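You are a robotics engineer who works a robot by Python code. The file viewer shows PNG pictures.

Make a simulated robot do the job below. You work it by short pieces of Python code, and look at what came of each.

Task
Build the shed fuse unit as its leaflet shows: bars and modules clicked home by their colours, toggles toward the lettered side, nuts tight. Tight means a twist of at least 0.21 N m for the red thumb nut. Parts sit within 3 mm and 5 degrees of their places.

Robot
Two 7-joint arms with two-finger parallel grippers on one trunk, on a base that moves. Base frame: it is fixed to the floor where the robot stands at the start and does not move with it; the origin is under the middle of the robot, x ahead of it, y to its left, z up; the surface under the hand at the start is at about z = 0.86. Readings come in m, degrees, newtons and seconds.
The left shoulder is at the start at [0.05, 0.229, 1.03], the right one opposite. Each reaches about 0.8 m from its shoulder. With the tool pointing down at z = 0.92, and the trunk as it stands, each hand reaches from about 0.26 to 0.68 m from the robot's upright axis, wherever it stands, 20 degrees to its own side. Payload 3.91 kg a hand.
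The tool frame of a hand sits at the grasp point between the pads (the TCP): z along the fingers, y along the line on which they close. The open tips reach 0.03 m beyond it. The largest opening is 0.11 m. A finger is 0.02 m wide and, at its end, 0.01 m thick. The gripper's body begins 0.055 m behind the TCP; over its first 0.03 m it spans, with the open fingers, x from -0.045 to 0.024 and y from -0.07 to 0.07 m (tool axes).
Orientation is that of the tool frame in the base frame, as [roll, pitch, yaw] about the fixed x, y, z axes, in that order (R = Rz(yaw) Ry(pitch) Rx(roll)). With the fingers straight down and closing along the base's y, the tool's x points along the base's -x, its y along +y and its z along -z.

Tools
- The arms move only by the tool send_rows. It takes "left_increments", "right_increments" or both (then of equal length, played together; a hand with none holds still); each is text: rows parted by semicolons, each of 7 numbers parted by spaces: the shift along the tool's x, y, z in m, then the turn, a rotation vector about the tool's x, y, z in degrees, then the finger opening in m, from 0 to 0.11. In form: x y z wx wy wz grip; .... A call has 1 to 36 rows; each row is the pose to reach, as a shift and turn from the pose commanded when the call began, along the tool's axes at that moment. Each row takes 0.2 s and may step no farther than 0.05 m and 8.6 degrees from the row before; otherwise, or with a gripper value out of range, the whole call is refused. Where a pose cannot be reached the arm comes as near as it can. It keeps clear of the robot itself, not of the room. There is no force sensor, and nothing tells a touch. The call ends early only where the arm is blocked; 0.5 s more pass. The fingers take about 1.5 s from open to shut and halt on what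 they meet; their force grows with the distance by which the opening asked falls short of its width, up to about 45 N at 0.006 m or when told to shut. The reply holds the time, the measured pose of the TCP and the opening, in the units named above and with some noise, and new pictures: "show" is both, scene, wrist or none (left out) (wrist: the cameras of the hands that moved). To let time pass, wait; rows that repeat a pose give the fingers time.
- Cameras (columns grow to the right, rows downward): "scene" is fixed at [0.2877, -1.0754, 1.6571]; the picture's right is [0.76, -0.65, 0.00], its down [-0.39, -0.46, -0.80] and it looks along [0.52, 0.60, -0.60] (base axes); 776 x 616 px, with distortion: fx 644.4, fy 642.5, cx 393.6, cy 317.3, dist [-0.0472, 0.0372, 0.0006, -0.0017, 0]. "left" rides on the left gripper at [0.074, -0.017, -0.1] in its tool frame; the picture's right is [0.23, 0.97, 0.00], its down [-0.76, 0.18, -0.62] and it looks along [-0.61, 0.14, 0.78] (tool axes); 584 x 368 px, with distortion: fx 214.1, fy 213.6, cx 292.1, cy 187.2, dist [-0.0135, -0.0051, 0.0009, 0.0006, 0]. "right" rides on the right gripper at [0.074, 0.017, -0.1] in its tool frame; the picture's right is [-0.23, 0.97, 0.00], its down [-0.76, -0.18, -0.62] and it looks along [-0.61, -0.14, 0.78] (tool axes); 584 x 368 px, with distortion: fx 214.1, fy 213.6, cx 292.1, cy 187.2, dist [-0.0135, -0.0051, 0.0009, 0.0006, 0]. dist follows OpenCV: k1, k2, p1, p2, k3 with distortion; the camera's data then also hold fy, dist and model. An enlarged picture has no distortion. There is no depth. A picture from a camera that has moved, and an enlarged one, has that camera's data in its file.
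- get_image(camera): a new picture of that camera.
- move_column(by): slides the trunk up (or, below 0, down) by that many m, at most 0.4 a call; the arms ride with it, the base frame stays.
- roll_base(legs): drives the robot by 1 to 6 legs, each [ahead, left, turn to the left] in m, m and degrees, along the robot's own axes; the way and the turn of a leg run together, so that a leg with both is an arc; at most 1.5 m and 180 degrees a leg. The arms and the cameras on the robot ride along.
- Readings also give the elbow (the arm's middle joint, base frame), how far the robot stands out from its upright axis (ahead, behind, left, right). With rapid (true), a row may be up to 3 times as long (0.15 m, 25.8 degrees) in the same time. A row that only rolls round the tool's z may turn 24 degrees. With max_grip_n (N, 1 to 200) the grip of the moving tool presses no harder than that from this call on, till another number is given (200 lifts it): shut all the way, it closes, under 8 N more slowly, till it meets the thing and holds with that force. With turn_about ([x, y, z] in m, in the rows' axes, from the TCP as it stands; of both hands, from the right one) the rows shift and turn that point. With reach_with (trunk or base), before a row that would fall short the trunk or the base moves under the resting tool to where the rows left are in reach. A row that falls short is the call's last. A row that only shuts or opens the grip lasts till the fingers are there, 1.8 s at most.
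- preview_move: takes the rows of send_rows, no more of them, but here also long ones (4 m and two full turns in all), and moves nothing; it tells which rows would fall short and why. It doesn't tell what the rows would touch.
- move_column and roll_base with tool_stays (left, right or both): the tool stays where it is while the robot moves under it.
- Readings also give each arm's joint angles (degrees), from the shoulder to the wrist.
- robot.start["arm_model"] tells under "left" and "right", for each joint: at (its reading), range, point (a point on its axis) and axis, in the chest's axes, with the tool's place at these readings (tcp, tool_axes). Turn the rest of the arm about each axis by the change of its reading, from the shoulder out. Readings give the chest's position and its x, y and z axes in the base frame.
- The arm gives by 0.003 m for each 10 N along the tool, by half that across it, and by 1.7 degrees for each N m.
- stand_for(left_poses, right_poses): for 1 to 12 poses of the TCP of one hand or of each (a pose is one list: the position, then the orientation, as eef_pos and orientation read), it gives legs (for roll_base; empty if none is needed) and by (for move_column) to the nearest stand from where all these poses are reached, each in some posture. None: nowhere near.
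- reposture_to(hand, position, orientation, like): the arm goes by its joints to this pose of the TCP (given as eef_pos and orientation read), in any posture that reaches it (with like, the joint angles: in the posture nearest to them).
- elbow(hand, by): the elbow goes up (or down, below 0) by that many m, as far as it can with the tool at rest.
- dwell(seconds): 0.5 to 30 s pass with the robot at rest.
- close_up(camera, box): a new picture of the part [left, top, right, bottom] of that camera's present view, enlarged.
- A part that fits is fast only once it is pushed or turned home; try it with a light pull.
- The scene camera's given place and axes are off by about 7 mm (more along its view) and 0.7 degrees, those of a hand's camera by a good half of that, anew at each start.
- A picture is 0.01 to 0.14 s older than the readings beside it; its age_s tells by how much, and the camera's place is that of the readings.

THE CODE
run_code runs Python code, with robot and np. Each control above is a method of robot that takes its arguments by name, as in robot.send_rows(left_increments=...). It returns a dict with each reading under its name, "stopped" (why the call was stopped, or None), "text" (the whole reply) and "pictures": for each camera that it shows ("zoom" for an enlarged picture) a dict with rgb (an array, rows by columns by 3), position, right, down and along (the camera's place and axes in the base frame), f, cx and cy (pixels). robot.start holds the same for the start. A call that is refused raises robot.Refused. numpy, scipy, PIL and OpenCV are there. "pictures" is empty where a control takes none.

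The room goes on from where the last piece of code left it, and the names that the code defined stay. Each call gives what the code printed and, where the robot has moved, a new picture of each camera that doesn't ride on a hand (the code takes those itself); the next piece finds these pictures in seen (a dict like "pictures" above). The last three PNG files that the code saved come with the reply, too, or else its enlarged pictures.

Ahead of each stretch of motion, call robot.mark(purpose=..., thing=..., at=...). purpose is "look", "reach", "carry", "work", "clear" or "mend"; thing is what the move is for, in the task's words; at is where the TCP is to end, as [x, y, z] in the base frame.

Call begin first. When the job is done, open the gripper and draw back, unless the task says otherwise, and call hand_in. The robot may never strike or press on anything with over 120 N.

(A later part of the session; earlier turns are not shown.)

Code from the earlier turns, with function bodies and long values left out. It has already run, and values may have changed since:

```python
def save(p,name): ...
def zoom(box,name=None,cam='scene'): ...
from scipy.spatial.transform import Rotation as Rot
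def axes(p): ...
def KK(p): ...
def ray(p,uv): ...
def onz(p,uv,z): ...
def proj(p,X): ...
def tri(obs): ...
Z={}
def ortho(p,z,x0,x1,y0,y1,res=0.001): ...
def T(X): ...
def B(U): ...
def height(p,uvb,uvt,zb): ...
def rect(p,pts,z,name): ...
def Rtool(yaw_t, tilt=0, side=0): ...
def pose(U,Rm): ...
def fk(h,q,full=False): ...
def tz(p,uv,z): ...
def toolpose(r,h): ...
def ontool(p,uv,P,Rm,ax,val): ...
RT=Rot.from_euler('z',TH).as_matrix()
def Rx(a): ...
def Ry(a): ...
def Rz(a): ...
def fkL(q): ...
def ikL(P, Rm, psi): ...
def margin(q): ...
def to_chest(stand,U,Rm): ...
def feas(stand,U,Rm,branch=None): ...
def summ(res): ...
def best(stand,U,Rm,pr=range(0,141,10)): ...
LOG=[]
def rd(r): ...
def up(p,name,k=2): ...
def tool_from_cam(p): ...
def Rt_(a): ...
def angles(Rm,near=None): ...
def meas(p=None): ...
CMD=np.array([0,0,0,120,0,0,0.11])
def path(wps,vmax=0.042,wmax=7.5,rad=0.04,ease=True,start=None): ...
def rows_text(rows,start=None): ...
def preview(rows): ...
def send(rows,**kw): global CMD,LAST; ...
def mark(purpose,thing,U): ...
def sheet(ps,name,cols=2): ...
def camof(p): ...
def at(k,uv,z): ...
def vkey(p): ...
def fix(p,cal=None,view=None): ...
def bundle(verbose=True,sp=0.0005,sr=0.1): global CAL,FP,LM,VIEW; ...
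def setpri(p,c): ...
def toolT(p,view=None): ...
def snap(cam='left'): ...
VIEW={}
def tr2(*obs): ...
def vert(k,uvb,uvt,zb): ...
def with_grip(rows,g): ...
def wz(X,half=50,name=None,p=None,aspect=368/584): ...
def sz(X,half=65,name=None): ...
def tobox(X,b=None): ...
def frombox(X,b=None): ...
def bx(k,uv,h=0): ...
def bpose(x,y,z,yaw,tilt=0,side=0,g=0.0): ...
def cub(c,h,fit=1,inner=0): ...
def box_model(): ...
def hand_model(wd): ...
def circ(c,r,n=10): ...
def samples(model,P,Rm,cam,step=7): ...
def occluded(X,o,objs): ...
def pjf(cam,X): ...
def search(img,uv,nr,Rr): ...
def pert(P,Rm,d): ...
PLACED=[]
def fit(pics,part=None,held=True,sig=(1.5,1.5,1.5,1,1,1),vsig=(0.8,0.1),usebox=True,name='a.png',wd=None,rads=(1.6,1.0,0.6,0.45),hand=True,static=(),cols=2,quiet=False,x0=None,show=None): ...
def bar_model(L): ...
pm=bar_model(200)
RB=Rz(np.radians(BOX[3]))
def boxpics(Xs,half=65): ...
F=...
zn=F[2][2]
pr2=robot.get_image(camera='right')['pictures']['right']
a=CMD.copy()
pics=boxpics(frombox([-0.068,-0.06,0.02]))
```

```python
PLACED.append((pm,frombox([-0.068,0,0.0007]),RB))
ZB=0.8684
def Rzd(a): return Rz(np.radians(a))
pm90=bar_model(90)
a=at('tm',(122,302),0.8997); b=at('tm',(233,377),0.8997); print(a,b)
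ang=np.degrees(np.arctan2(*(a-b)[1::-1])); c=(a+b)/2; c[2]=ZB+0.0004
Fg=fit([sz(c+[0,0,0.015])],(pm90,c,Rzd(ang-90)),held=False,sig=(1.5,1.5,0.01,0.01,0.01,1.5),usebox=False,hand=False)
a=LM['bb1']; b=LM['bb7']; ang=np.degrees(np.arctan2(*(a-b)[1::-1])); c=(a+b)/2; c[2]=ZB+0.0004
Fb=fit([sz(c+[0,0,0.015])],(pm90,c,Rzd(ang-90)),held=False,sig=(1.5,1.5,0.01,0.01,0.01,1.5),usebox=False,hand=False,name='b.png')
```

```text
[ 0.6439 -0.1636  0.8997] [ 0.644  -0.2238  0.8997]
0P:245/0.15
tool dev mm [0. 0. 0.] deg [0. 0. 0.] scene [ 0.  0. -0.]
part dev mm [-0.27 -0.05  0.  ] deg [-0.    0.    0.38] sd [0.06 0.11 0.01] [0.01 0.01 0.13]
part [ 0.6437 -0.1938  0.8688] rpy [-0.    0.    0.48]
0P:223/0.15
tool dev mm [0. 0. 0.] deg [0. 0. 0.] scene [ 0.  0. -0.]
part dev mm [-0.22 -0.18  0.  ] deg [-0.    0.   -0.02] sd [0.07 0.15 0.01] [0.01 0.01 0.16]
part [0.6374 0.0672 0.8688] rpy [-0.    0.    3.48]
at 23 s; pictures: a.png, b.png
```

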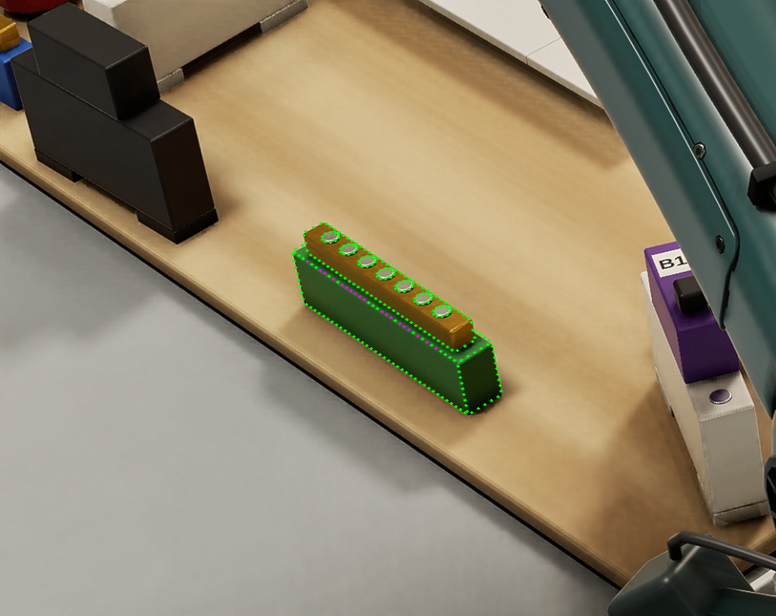

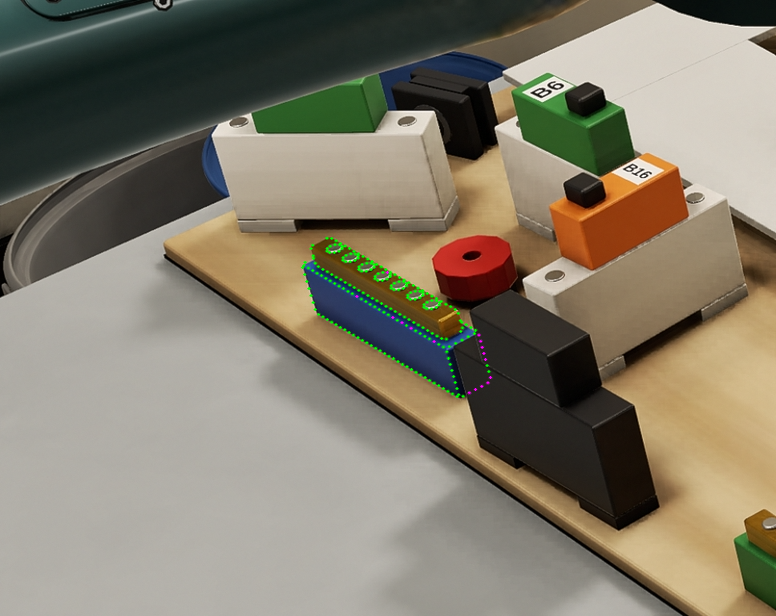

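```python
def transit(tg,zc=1.0,g_mid=None,rad=(0.04,0.05),slow=0.02,dirn=None):
    """up, over, down to tg; last `slow` m straight along the tool and slower"""
    tg=np.array(tg,float); u1=CMD.copy(); u1[2]=max(zc,CMD[2]); u2=tg.copy(); u2[2]=zc
    return path([u1,u2,tg],rad=list(rad))
def clearance(rows,objs,wd=None):
    pass
g=np.array([0.6437,-0.1938,0.908,90.5,0,0,0.030])
mark('reach','green bar',g)
rows=transit(g,0.995); print(len(rows),preview(rows)); print(rows[:,:3].round(3).tolist())
r=send(with_grip(rows,0.0))
w=snap(); up(w,'a.png'); sz(g[:3],65,'b.png')
```

```text
15 every row is in reach
[[0.549, -0.588, 0.929], [0.549, -0.588, 0.962], [0.554, -0.566, 0.993], [0.564, -0.526, 0.995], [0.573, -0.486, 0.995], [0.583, -0.446, 0.995], [0.593, -0.406, 0.995], [0.602, -0.366, 0.995], [0.612, -0.326, 0.995], [0.621, -0.286, 0.995], [0.631, -0.246, 0.995], [0.64, -0.208, 0.986], [0.644, -0.194, 0.949], [0.644, -0.194, 0.922], [0.644, -0.194, 0.908]]
t=27.1 meas [ 0.6456 -0.1919  0.9078 90.4394  0.023   0.1167] err mm/deg [ 1.91  1.93 -0.16 -0.06  0.02  0.12] w 0.0127 q [110.2, 128.4, -120.4, 111.0, 73.1, -81.5, -41.5] elb [0.434 0.012 1.148] chest [ 0.0689 -0.3222  1.219 ]
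["left joints allow a turn about the tool's z of: [130.0, -230.0]"]
at 27 s; pictures: scene, a.png, b.png
```

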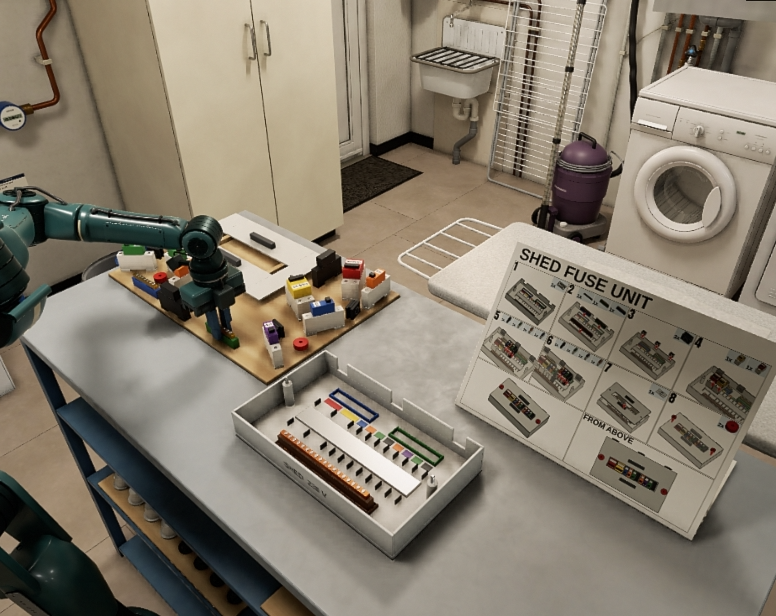

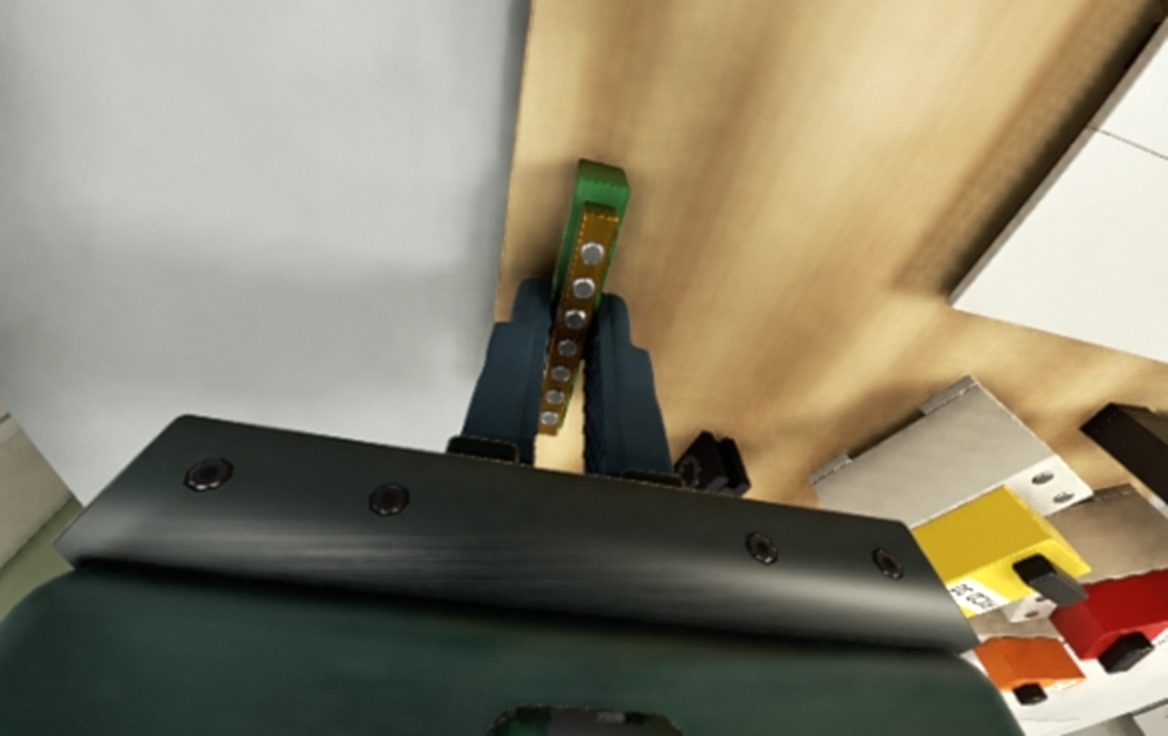

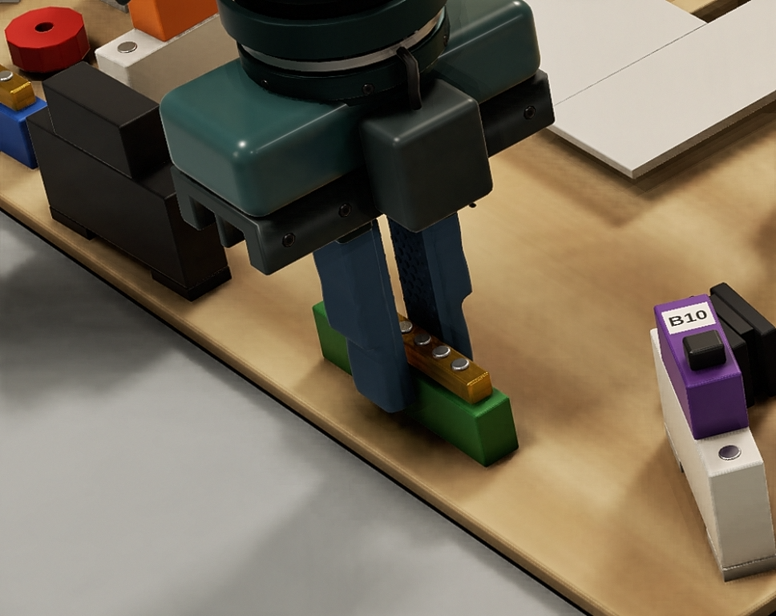

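```python
tg=bpose(0.068,-0.0702,0.908,90)
mark('carry','green bar',tg)
hv=tg.copy(); hv[2]+=0.012
rows=transit(hv,1.0,rad=(0.035,0.045)); print(len(rows),preview(rows))
r=send(rows)
def boxpics(Xs,half=65):
    w=snap(); return [zoom([220,30,420,156],None,'left'),zoom([170,110,370,236],None,'left'),sz(Xs,half)]
pics=boxpics(frombox([0.06,-0.08,0.02]))
F=fit(pics,(pm90,frombox([0.068,-0.0702,0.0125]),RB),sig=(0.7,1.5,1,1,0.2,0.4),vsig=(1.5,0.15),rads=(3,2,1,0.6,0.45))
```

```text
17 every row is in reach
t=31.0 meas [ 0.6852 -0.6565  0.9204 90.3723  0.0326  0.21  ] err mm/deg [0.75 1.54 0.4  0.15 0.03 0.21] w 0.0127 q [87.0, 37.1, -111.0, 47.9, 104.0, -71.7, -19.7] elb [ 0.571 -0.394  1.2  ] chest [ 0.0691 -0.3208  1.2209]
["left joints allow a turn about the tool's z of: [150.0, -200.0]"]
0b:204/0.07 0P:155/0.12 1b:124/0.10 1P:173/0.13 2b:474/0.09 2P:143/0.16
tool dev mm [ 0.85 -0.68  0.02] deg [-0.08  0.03  0.25] scene [ 0.12 -0.25 -0.1 ]
part dev mm [-0.26  0.97  0.34] deg [0.37 0.21 0.03] sd [0.08 0.15 0.16] [0.21 0.15 0.08]
part in box mm [ 68.55 -69.97  12.86] rpy [0.29 0.25 0.28]
at 31 s; pictures: scene, a.png
```

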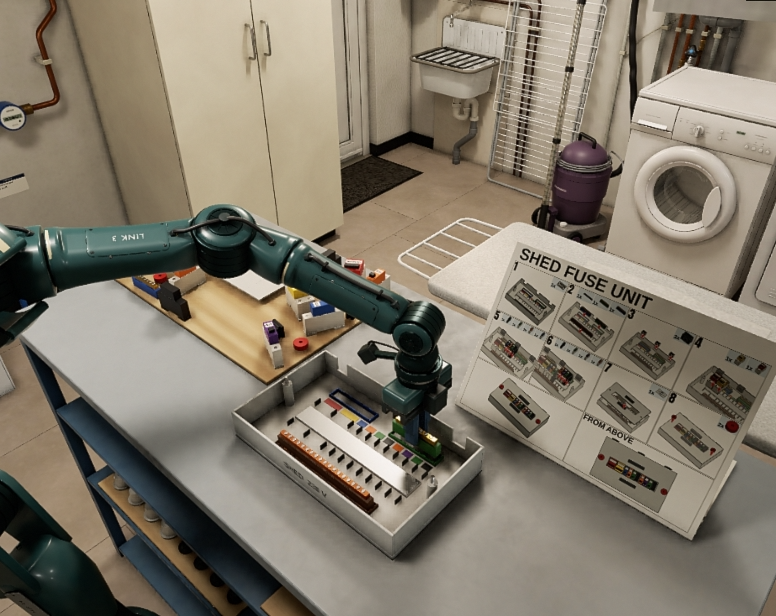

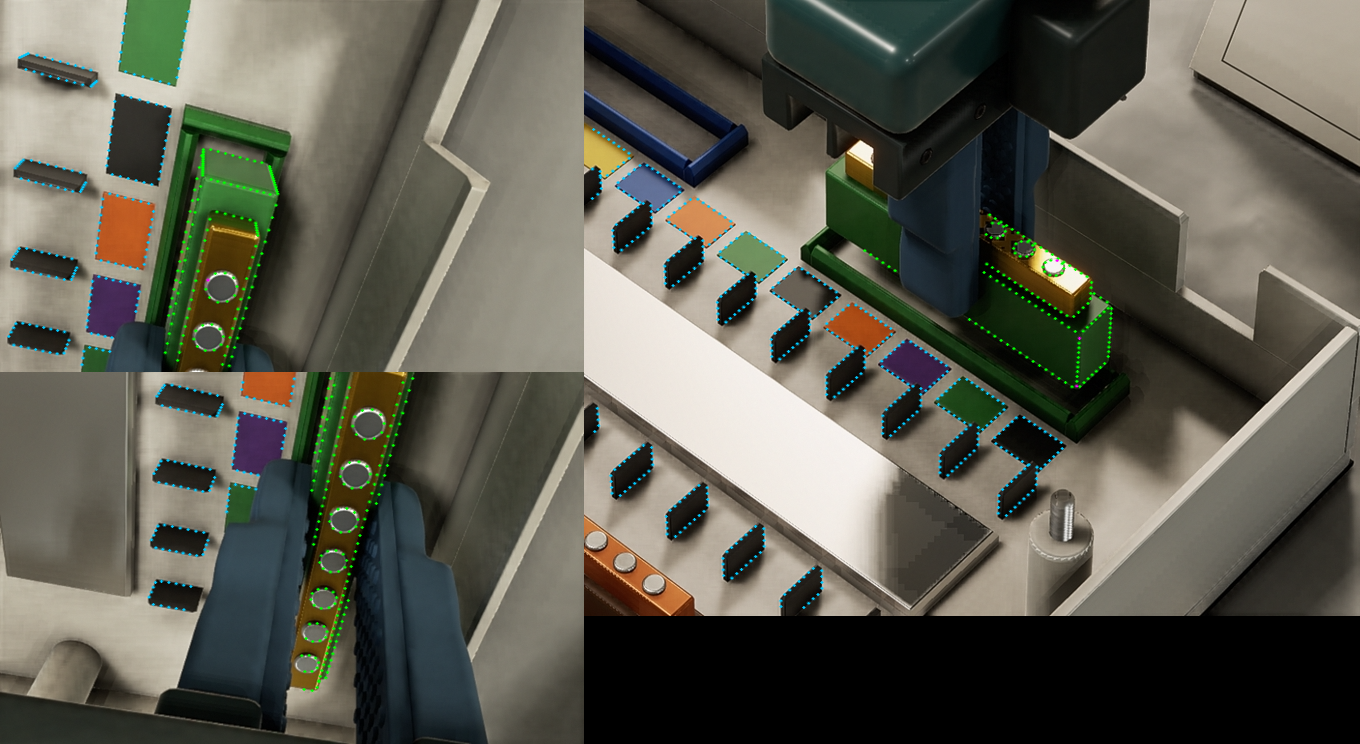

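```python
def yawerr(Rp,nom=0):
    y=Rot.from_matrix(RB.T@Rp).as_euler('xyz',degrees=True)[2]-nom; return (y+90)%180-90
def seat(F,tgt,over=0.0055,first=0.002,v=0.004):
    e=tobox(F[0])-np.array(tgt); a=CMD.copy(); a[:2]-=(RB@e)[:2]; a[3]-=yawerr(F[1]); a[2]-=first
    b=a.copy(); b[2]=CMD[2]-e[2]-over
    return send(path([a,b],vmax=v,rad=0.001))
def check(model,tgt,Xs,dz,name='a.png',Rp=None,pf=None,sig=(0.7,1.5,2,1,0.3,0.4)):
    pics=(pf or boxpics)(Xs)
    return fit(pics,(model,frombox(tgt),RB if Rp is None else Rp),held=False,sig=sig,vsig=(2,0.15),x0=(0,0,dz),rads=(3,2,1,0.6,0.45),name=name)
def pull(F,d=0.003):
    a=CMD.copy(); a[2]=F[2][2]+d; return send(path([a],vmax=0.008))
tgt=[0.068,-0.0701,0.0007]; Xs=frombox([0.06,-0.08,0.02])
mark('work','green bar',tg)
r=seat(F,tgt); F1=check(pm90,tgt,Xs,0.005,None)
if tobox(F1[0])[2]<0.0016:
    r=pull(F1); F2=check(pm90,tgt,Xs,-0.003)
```

```text
t=32.5 meas [ 0.6841 -0.6564  0.9063 90.007   0.1128 -0.0025] err mm/deg [ 0.2   1.74  3.91  0.07  0.11 -0.  ] w 0.0127 q [86.4, 35.9, -113.3, 46.3, 105.9, -69.9, -20.9] elb [ 0.565 -0.397  1.196] chest [ 0.0679 -0.3207  1.2194]
["left joints allow a turn about the tool's z of: [150.0, -200.0]"]
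0b:187/0.06 0P:145/0.11 1b:130/0.10 1P:174/0.11 2b:473/0.09 2P:112/0.15
tool dev mm [ 0.66 -0.62  4.99] deg [-0.09 -0.1   0.24] scene [ 0.11 -0.26 -0.08]
part dev mm [-0.19 -0.05 -0.43] deg [-0.01  0.49 -0.15] sd [0.09 0.18 0.14] [0.27 0.2  0.1 ]
part in box mm [ 67.81 -70.15   0.27] rpy [-0.01  0.49 -0.15]
t=33.5 meas [ 0.6841 -0.6564  0.9062 89.9824  0.1251  0.0357] err mm/deg [ 0.2   1.74 -4.11  0.04  0.13  0.04] w 0.0127 q [86.7, 36.4, -113.2, 47.4, 105.6, -69.9, -20.3] elb [ 0.566 -0.396  1.198] chest [ 0.069  -0.3209  1.2199]
["left joints allow a turn about the tool's z of: [150.0, -200.0]"]
0b:187/0.06 0P:151/0.12 1b:130/0.10 1P:174/0.10 2b:474/0.09 2P:113/0.16
tool dev mm [ 0.69 -0.54 -2.79] deg [-0.1  -0.09  0.23] scene [ 0.12 -0.24 -0.11]
part dev mm [-0.14 -0.01 -0.38] deg [ 0.26  0.52 -0.11] sd [0.09 0.15 0.14] [0.24 0.2  0.1 ]
part in box mm [ 67.86 -70.11   0.32] rpy [ 0.26  0.52 -0.11]
at 34 s; pictures: scene, a.png
```

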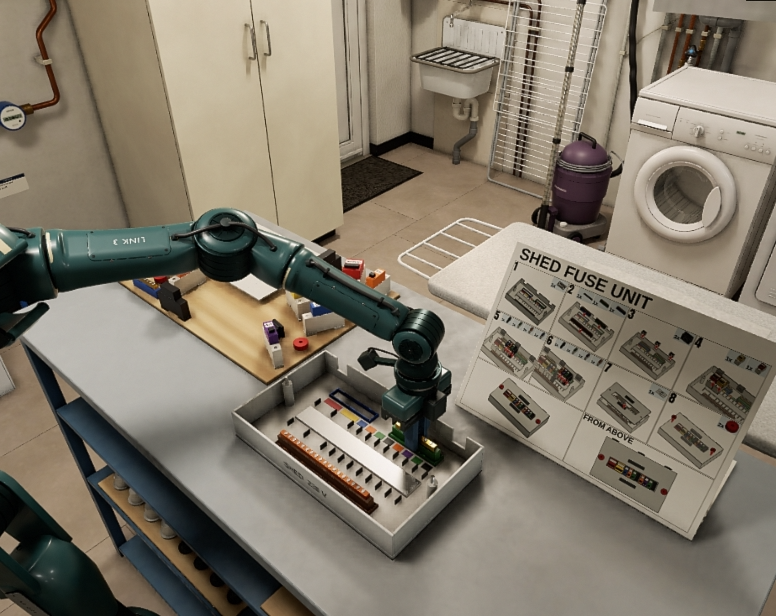

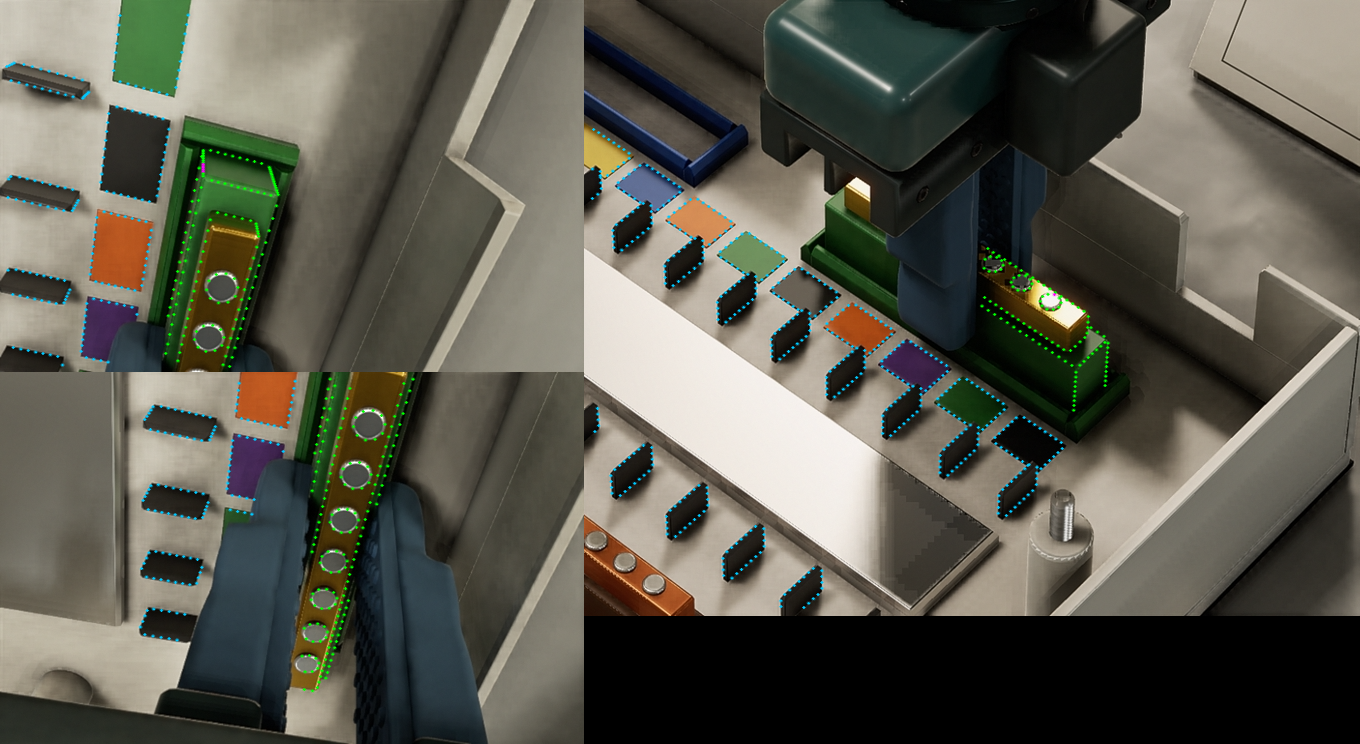

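```python
PLACED.append((pm90,frombox([0.068,-0.0701,0.0003]),RB))
def release_rows(wd):
    a=CMD.copy(); a[6]=wd; return a
def transit(tg,zc=1.0,rad=(0.04,0.05),start=None,pre=None,vlast=None):
    s=CMD.copy() if start is None else np.array(start); tg=np.array(tg,float)
    u1=s.copy(); u1[2]=max(zc,s[2]); u2=tg.copy(); u2[2]=zc
    return path([u1,u2,tg],rad=list(rad),start=s)
g=np.array([0.6372,0.0672,0.908,93.5,0,0,0.024])
a=release_rows(0.024); rows=transit(g,1.005,start=a,rad=(0.04,0.04)); print(len(rows),preview(rows))
mark('clear','green bar',a[:3]+[0,0,0.07])
```

```text
23 every row is in reach
at 34 s; pictures: scene
```

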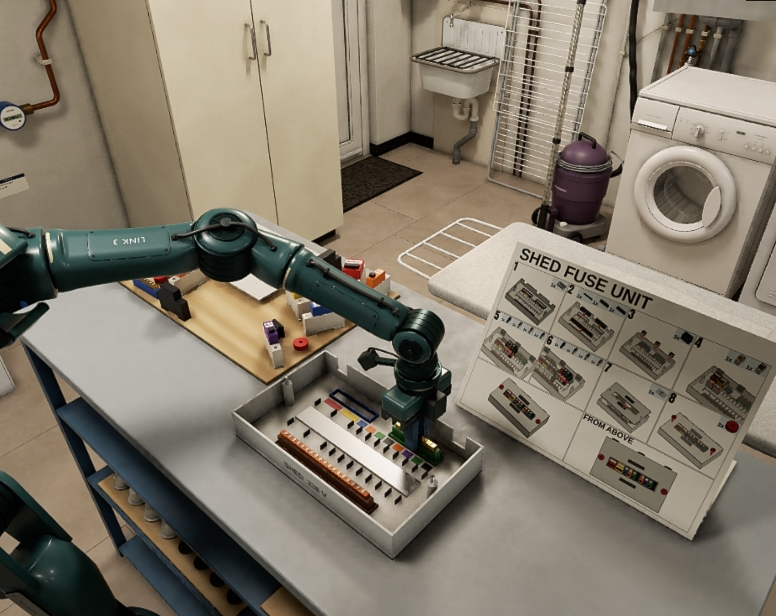

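```python
def let_go(thing,wd):
    mark('clear',thing,CMD); return send([release_rows(wd)])
r=let_go('green bar',0.024)
mark('reach','blue bar',g)
hv=g.copy(); hv[2]=0.94
r=send(transit(hv,1.005,rad=(0.04,0.04)))
w=snap(); Z['w6']=w; up(w,'b.png')
Z['w6a']=zoom([220,30,420,156],None,'left'); Z['w6b']=zoom([230,110,430,236],None,'left'); Z['s6']=sz((0.64,0.07,0.90))
Fb=fit([Z['w6a'],Z['w6b'],Z['s6']],(pm90,Fb[0],Fb[1]),held=False,sig=(0.3,0.3,0.2,0.01,0.01,0.2),vsig=(1.5,0.15),usebox=False,rads=(3,2,1,0.6,0.45))
```

```text
t=34.5 meas [ 0.6835 -0.6579  0.9115 89.9627  0.1024 -0.026 ] err mm/deg [-0.32  0.26  1.14  0.02  0.1  -0.03] w 0.0239 q [86.8, 36.2, -113.1, 46.9, 105.7, -70.2, -20.6] elb [ 0.564 -0.4    1.197] chest [ 0.0684 -0.3213  1.2205]
["left joints allow a turn about the tool's z of: [150.0, -200.0]"]
t=39.5 meas [ 0.6353  0.0696  0.9366 93.3491 -0.1204 -0.0389] err mm/deg [-1.87  2.44 -3.43 -0.15 -0.12 -0.04] w 0.0239 q [100.4, 146.5, -102.7, 84.0, 82.1, -82.2, -86.7] elb [0.338 0.05  1.171] chest [ 0.0685 -0.3211  1.2207]
["left joints allow a turn about the tool's z of: [80.0, -250.0]"]
0P:192/0.21 1P:208/0.19 2P:183/0.13
tool dev mm [-0.89  1.92  4.75] deg [ 0.    0.11 -0.08] scene [-0. -0. -0.]
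part dev mm [0.09 0.01 0.  ] deg [ 0.   -0.    0.11] sd [0.12 0.21 0.14] [0.01 0.01 0.11]
part [0.6375 0.0672 0.8688] rpy [ 0.   -0.    3.59]
at 39 s; pictures: scene, b.png, a.png
```

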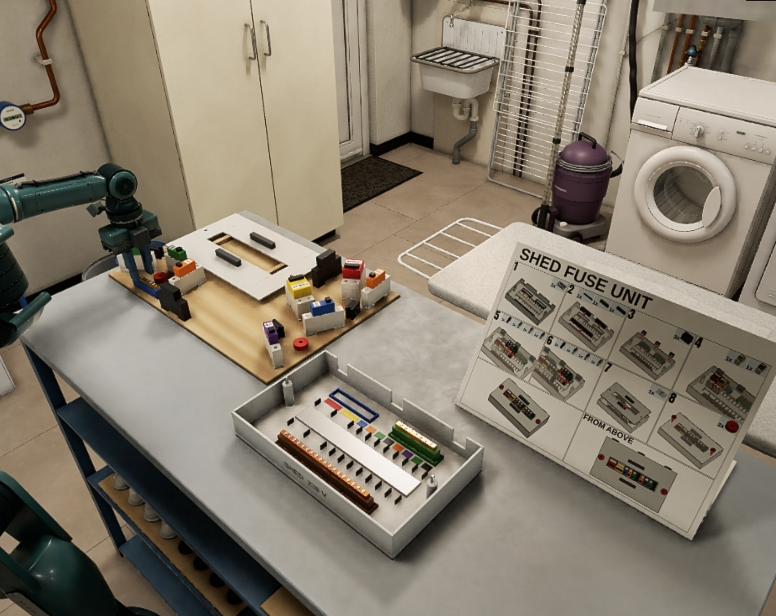

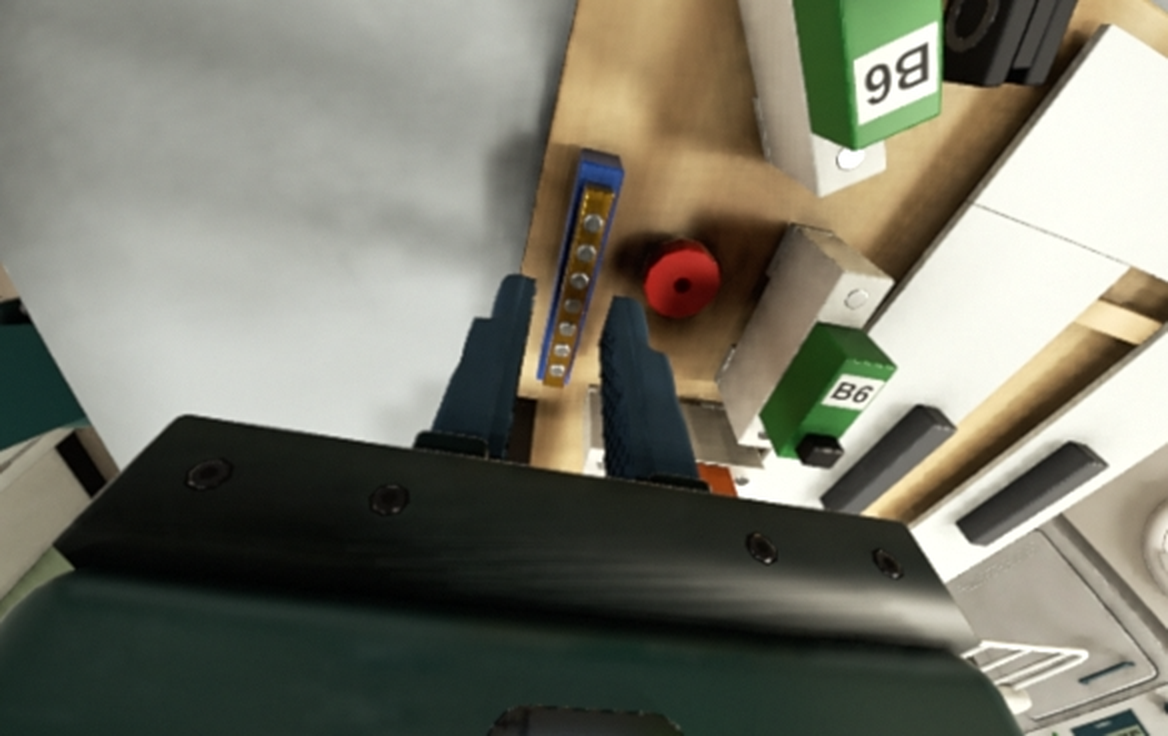

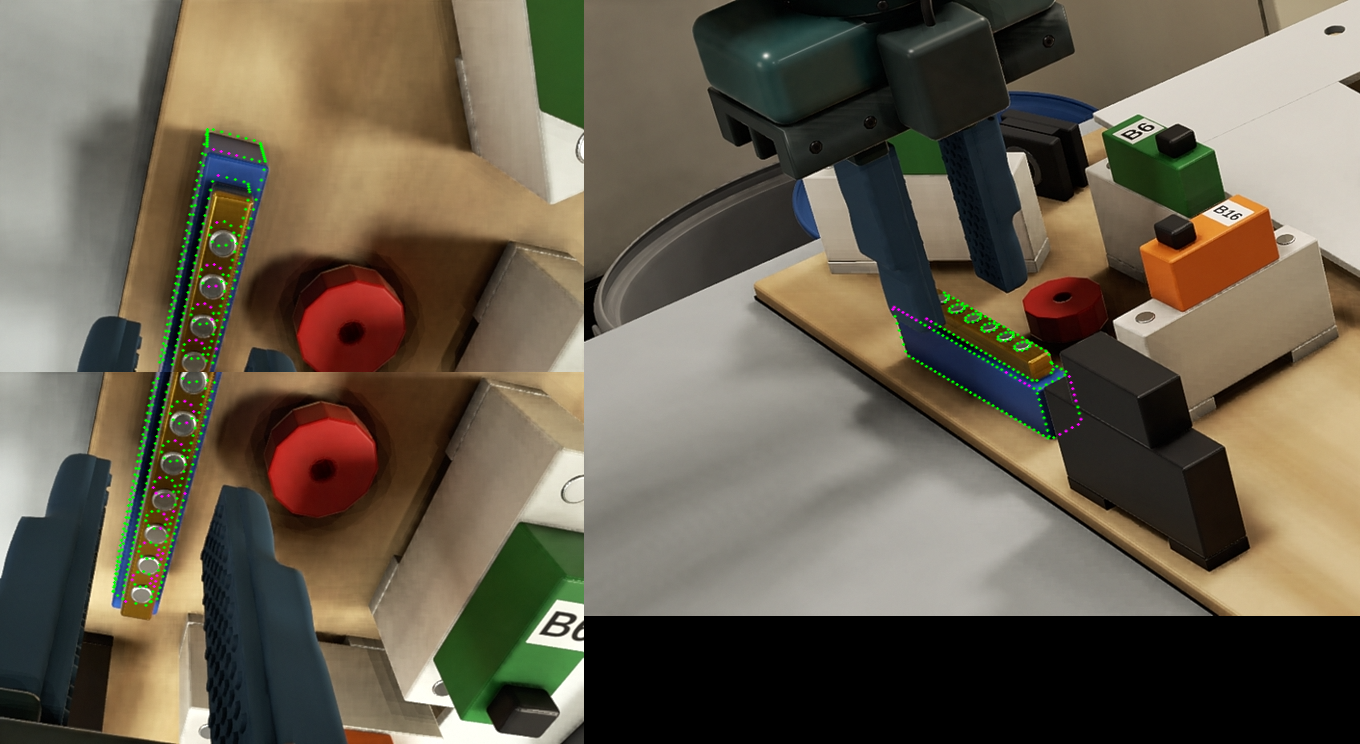

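```python
def dev0():
    m=meas(); return (m[:3]+T(LAST['left_eef_pos']))/2-CMD[:3]
print(dev0())
Fb2=fit([Z['w6a'],Z['w6b'],Z['s6']],(pm90,Fb[0],Fb[1]),held=False,sig=(0.3,0.3,0.2,0.01,0.01,0.2),vsig=(1.5,0.15),usebox=False,rads=(3,2,1,0.6,0.45),x0=dev0())
Z['w6c']=zoom([390,0,584,122],'b.png','left'); Z['w6d']=zoom([350,110,550,236],'c.png','left')
print(T(LAST['left_eef_pos']))
```

```text
[-0.0019  0.0017 -0.0029]
0P:203/0.14 1P:243/0.17 2P:172/0.13
tool dev mm [-1.23  1.24 -3.18] deg [ 0.02 -0.15 -0.09] scene [-0. -0. -0.]
part dev mm [-0.    0.03  0.02] deg [0.   0.   0.08] sd [0.12 0.21 0.14] [0.01 0.01 0.11]
part [0.6375 0.0672 0.8688] rpy [0.   0.   3.67]
[0.6354 0.0682 0.9376]
at 39 s; pictures: a.png, b.png, c.png
```

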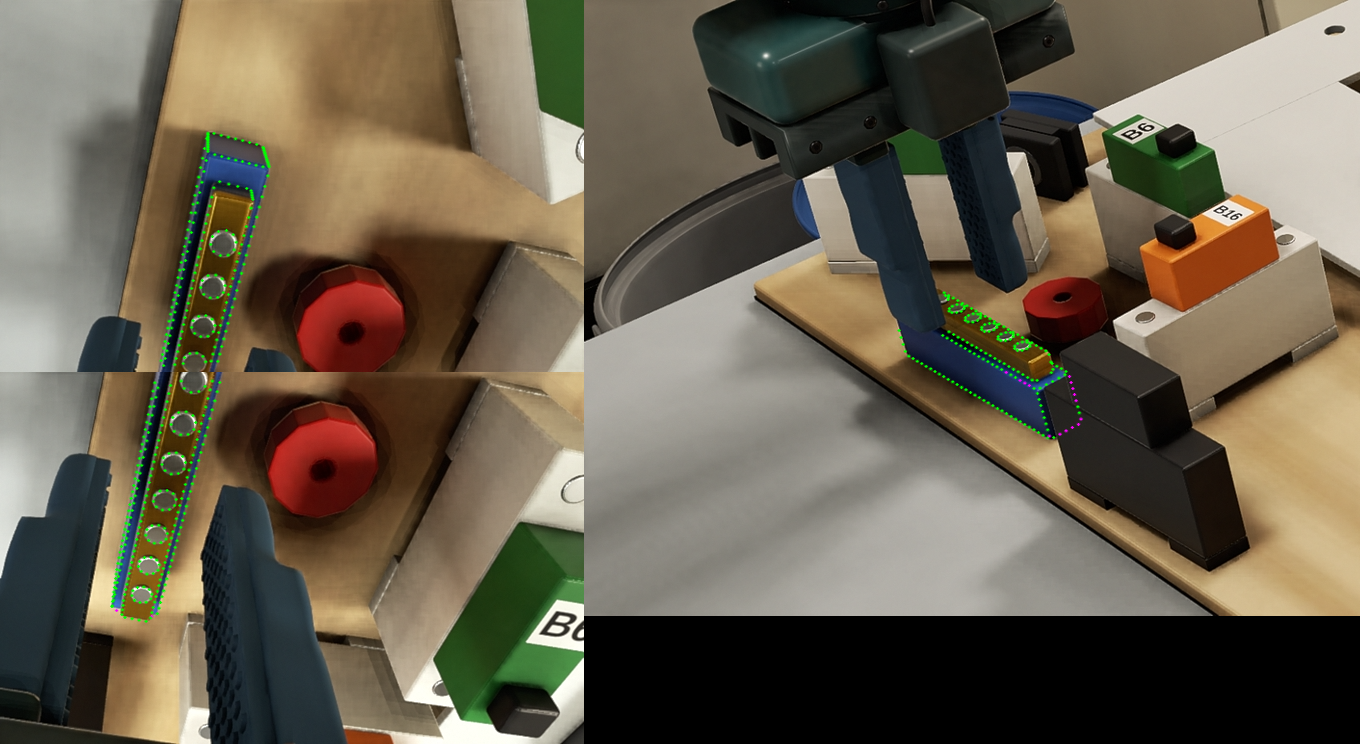

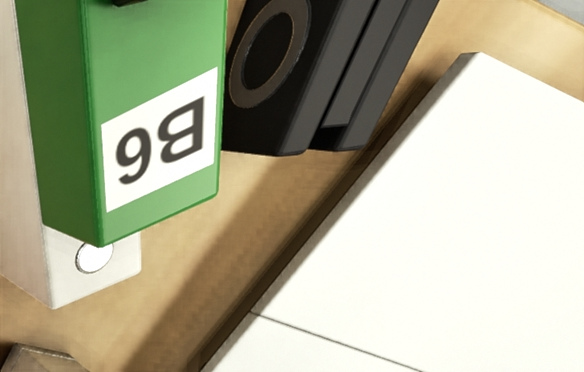

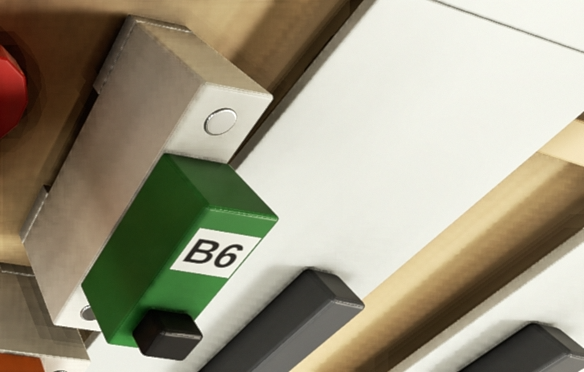

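```python
VIEW[vkey(Z['w6'])]=np.r_[Fb2[2]-CMD[:3],Rot.from_matrix(Fb2[3]@(RT.T@Rt_(CMD[3:6])).T).as_rotvec()]
g=np.array([0.6380,0.0666,0.910,93.7,0,0,0.024])
r=send(with_grip(path([g],vmax=0.02),0.0))
w=snap(); pics=[zoom([220,30,420,156],None,'left'),zoom([230,110,430,236],None,'left'),sz((0.64,0.07,0.90))]
Fb3=fit(pics,(pm90,Fb[0],Fb[1]),held=False,sig=(1,0.5,0.2,0.01,0.01,0.5),vsig=(1.0,0.15),usebox=False,rads=(3,2,1,0.6,0.45),x0=dev0(),name='b.png')
def inhand(F): return (F[0]-F[2])@F[3],F[3].T@F[1]
ih=inhand(Fb3); print('in hand',ih[0]*1000)
```

```text
t=41.1 meas [ 0.637   0.0678  0.9109 93.8408 -0.0021  0.0699] err mm/deg [-1.03  1.24  0.88  0.14 -0.    0.07] w 0.0131 q [102.9, 145.8, -106.8, 82.2, 80.6, -79.3, -86.4] elb [0.344 0.046 1.158] chest [ 0.0684 -0.3213  1.2207]
["left joints allow a turn about the tool's z of: [80.0, -260.0]"]
0P:158/0.14 1P:173/0.15 2P:128/0.13
tool dev mm [-0.41 -0.14 -0.37] deg [ 0.02 -0.16 -0.02] scene [-0.  0.  0.]
part dev mm [-0.1   0.08  0.  ] deg [-0.    0.    0.05] sd [0.15 0.28 0.17] [0.01 0.01 0.14]
part [0.6374 0.0673 0.8688] rpy [-0.    0.    3.63]
in hand [ 0.8219 -0.2427 40.8282]
at 41 s; pictures: scene, b.png
```

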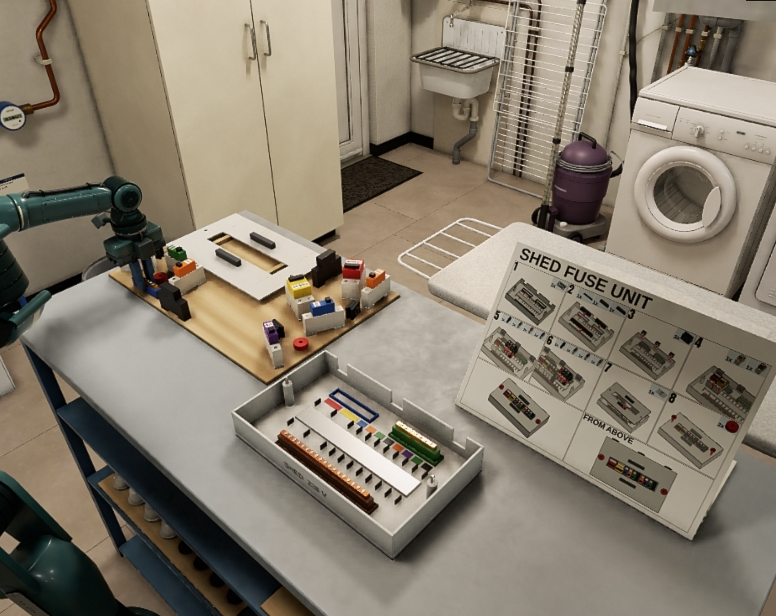

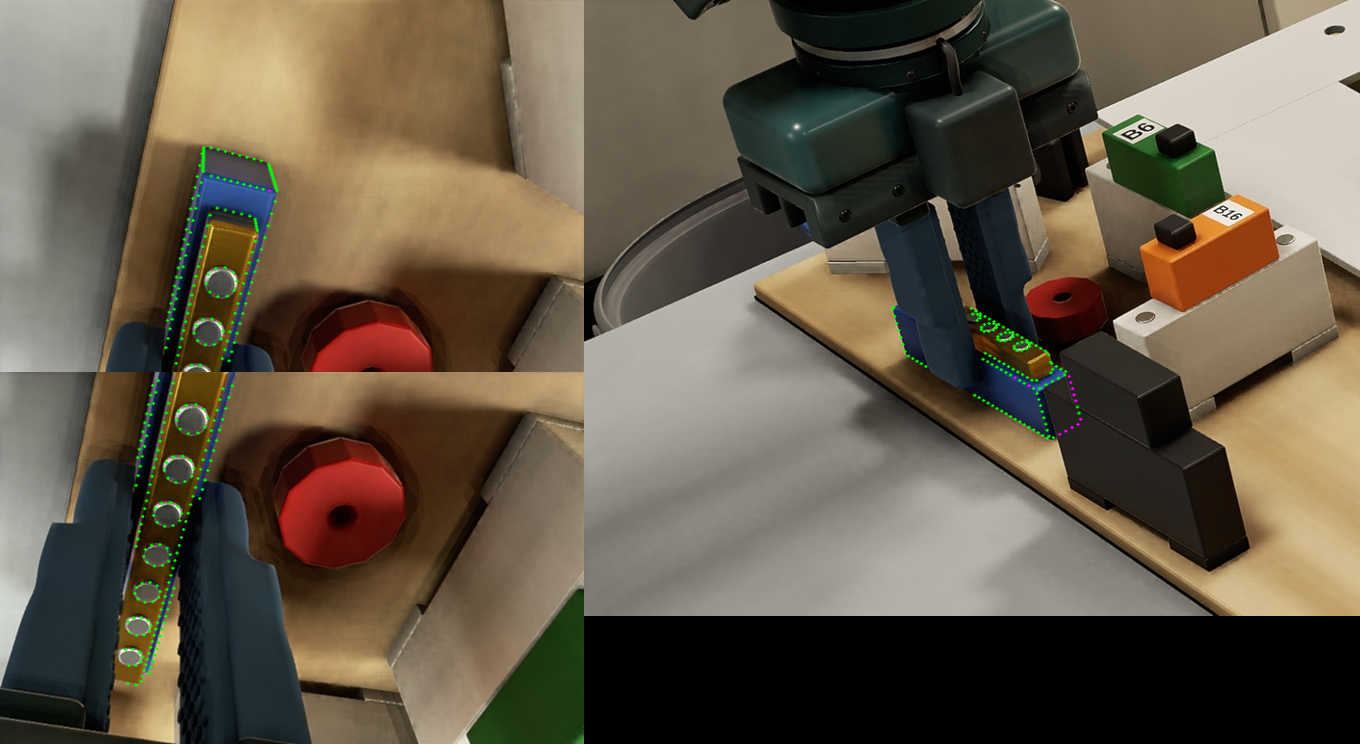

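```python
def path(wps,vmax=0.044,wmax=8.0,rad=0.04,ease=True,start=None,soft=True):
    W=[CMD.copy() if start is None else np.array(start,float)]+[np.array(x,float) for x in wps]
    dense=[W[0]]; n=len(W)
    def cost(a,b): return max(np.linalg.norm((b-a)[:3])/vmax,np.linalg.norm((b-a)[3:6])/wmax,1e-6)
    for i in range(1,n):
        a0=dense[-1]
        if i<n-1:
            l0=np.linalg.norm((W[i]-W[i-1])[:3]); l1=np.linalg.norm((W[i+1]-W[i])[:3])
            rr=rad[i-1] if isinstance(rad,(list,tuple)) else rad
            f0=min(0.5 if i>1 else 0.8,rr/max(l0,1e-6)); f1=min(0.5 if i<n-2 else 0.8,rr/max(l1,1e-6))
            A=W[i]+(W[i-1]-W[i])*f0; C=W[i]+(W[i+1]-W[i])*f1
            dense+=[a0+(A-a0)*t for t in np.linspace(0,1,20)[1:]]
            dense+=[(1-t)**2*A+2*t*(1-t)*W[i]+t*t*C for t in np.linspace(0,1,20)[1:]]
        else: dense+=[a0+(W[i]-a0)*t for t in np.linspace(0,1,20)[1:]]
    dense=np.array(dense); s=np.r_[0,np.cumsum([cost(a,b) for a,b in zip(dense[:-1],dense[1:])])]; Ltot=s[-1]
    N=1; dec=[0.08,0.25,0.5,0.78] if (soft and vmax>0.015) else [0.33,0.67]
    while True:
        k=np.arange(N); v=np.minimum(1,(k+1)/2.5); v=np.minimum(v,np.array([dec[j] if j<len(dec) else 1 for j in N-1-k]))
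        if v.sum()>=Ltot: break
        N+=1
    ss=np.cumsum(v)/v.sum()*Ltot
    return np.array([[np.interp(x,s,dense[:,j]) for j in range(7)] for x in ss])
DEV=np.array([0.0005,-0.0006,-0.0002])   # settled hand offset at the box, as seen by the cameras
def place_pose(ih,tgt,Rp=None,yaw_near=90,g=0.0):
    Rp=RB if Rp is None else Rp; Rt=Rp@ih[1].T; P=frombox(tgt)-Rt@ih[0]-DEV
    return np.r_[P,angles(RT@Rt,yaw_near),g]
tgt=[0.068,0.0700,0.0004]
tg=place_pose(ih,tgt); tg[4:6]=0; print(tg)
mark('carry','blue bar',tg)
hv=tg.copy(); hv[2]+=0.012
rows=transit(hv,1.01,rad=(0.035,0.045)); print(len(rows),preview(rows))
r=send(rows)
Xs=frombox([0.06,0.06,0.02]); pics=boxpics(Xs)
F=fit(pics,(pm90,CMD[:3]+(RT.T@Rt_(CMD[3:6]))@ih[0],RB),sig=(0.7,1.5,1,1,0.2,0.4),vsig=(1.5,0.15),rads=(3,2,1,0.6,0.45),x0=dev0())
```

```text
[ 0.6835 -0.5181  0.9098 90.2668  0.      0.      0.    ]
21 every row is in reach
t=45.8 meas [ 0.6824 -0.5182  0.9227 90.3708 -0.0137  0.0814] err mm/deg [-1.11 -0.16  0.87  0.1  -0.01  0.08] w 0.0131 q [83.7, 66.2, -101.5, 82.6, 89.6, -72.6, -12.0] elb [ 0.604 -0.246  1.205] chest [ 0.0688 -0.3204  1.2222]
["left joints allow a turn about the tool's z of: [160.0, -180.0]"]
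0b:126/0.06 0P:159/0.09 1b:102/0.07 1P:176/0.11 2b:440/0.11 2P:156/0.14
tool dev mm [-0.3  -2.1  -0.02] deg [-0.01 -0.01  0.15] scene [ 0.09 -0.2   0.04]
part dev mm [-0.03  0.06 -0.19] deg [0.4  0.24 0.02] sd [0.07 0.14 0.16] [0.19 0.14 0.09]
part in box mm [67.05 68.54 12.4 ] rpy [0.39 0.24 0.17]
at 46 s; pictures: scene, a.png
```

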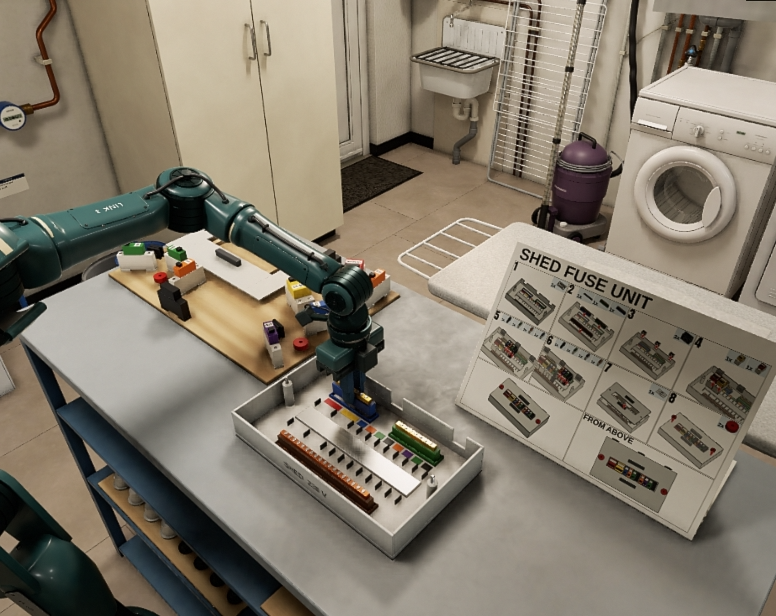

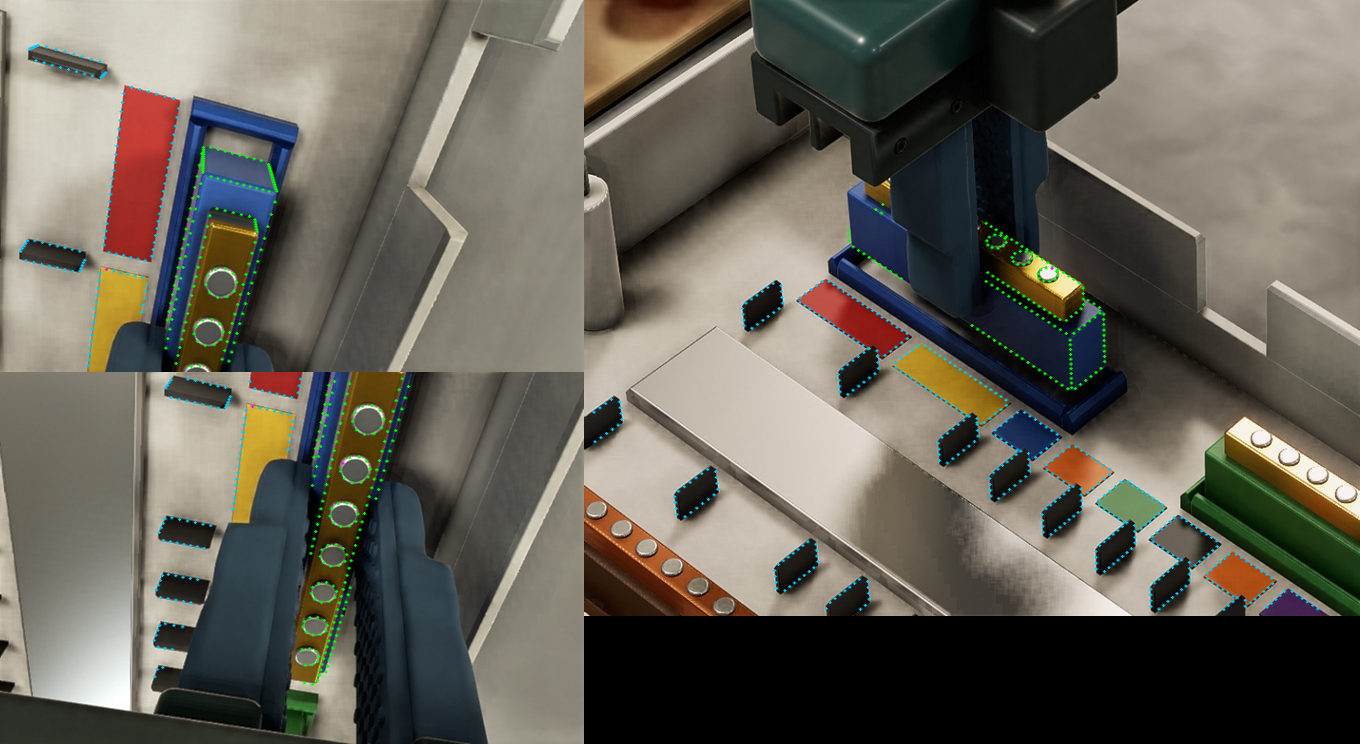

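```python
mark('work','blue bar',tg)
e=tobox(F[0])-np.array(tgt); a=CMD.copy(); a[:2]-=(RB@e)[:2]; a[3]-=yawerr(F[1]); a[2]-=0.0045
r=send(path([a],vmax=0.005))
pics=boxpics(Xs)
F=fit(pics,(pm90,CMD[:3]+(RT.T@Rt_(CMD[3:6]))@ih[0],RB),sig=(0.7,1.5,1,1,0.2,0.4),vsig=(1.5,0.15),rads=(3,2,1,0.6,0.45),x0=dev0(),name=None)
```

```text
t=46.8 meas [ 0.6839 -0.5174  0.9176 90.3579 -0.0861  0.142 ] err mm/deg [-0.53 -0.76  0.24  0.26 -0.09  0.14] w 0.0131 q [83.1, 66.3, -101.6, 82.5, 89.5, -72.0, -12.2] elb [ 0.602 -0.238  1.201] chest [ 0.0689 -0.3204  1.2222]
["left joints allow a turn about the tool's z of: [160.0, -180.0]"]
0b:123/0.07 0P:159/0.09 1b:104/0.08 1P:177/0.12 2b:440/0.11 2P:154/0.15
tool dev mm [-0.45 -1.1   0.12] deg [-0.01  0.01  0.28] scene [ 0.09 -0.2   0.05]
part dev mm [-0.03  0.09 -0.11] deg [ 0.37  0.22 -0.12] sd [0.07 0.14 0.16] [0.19 0.14 0.09]
part in box mm [67.85 71.03  8.11] rpy [0.36 0.23 0.16]
at 47 s; pictures: scene, 210_zoom.png, 211_zoom.png, 212_zoom.png
```

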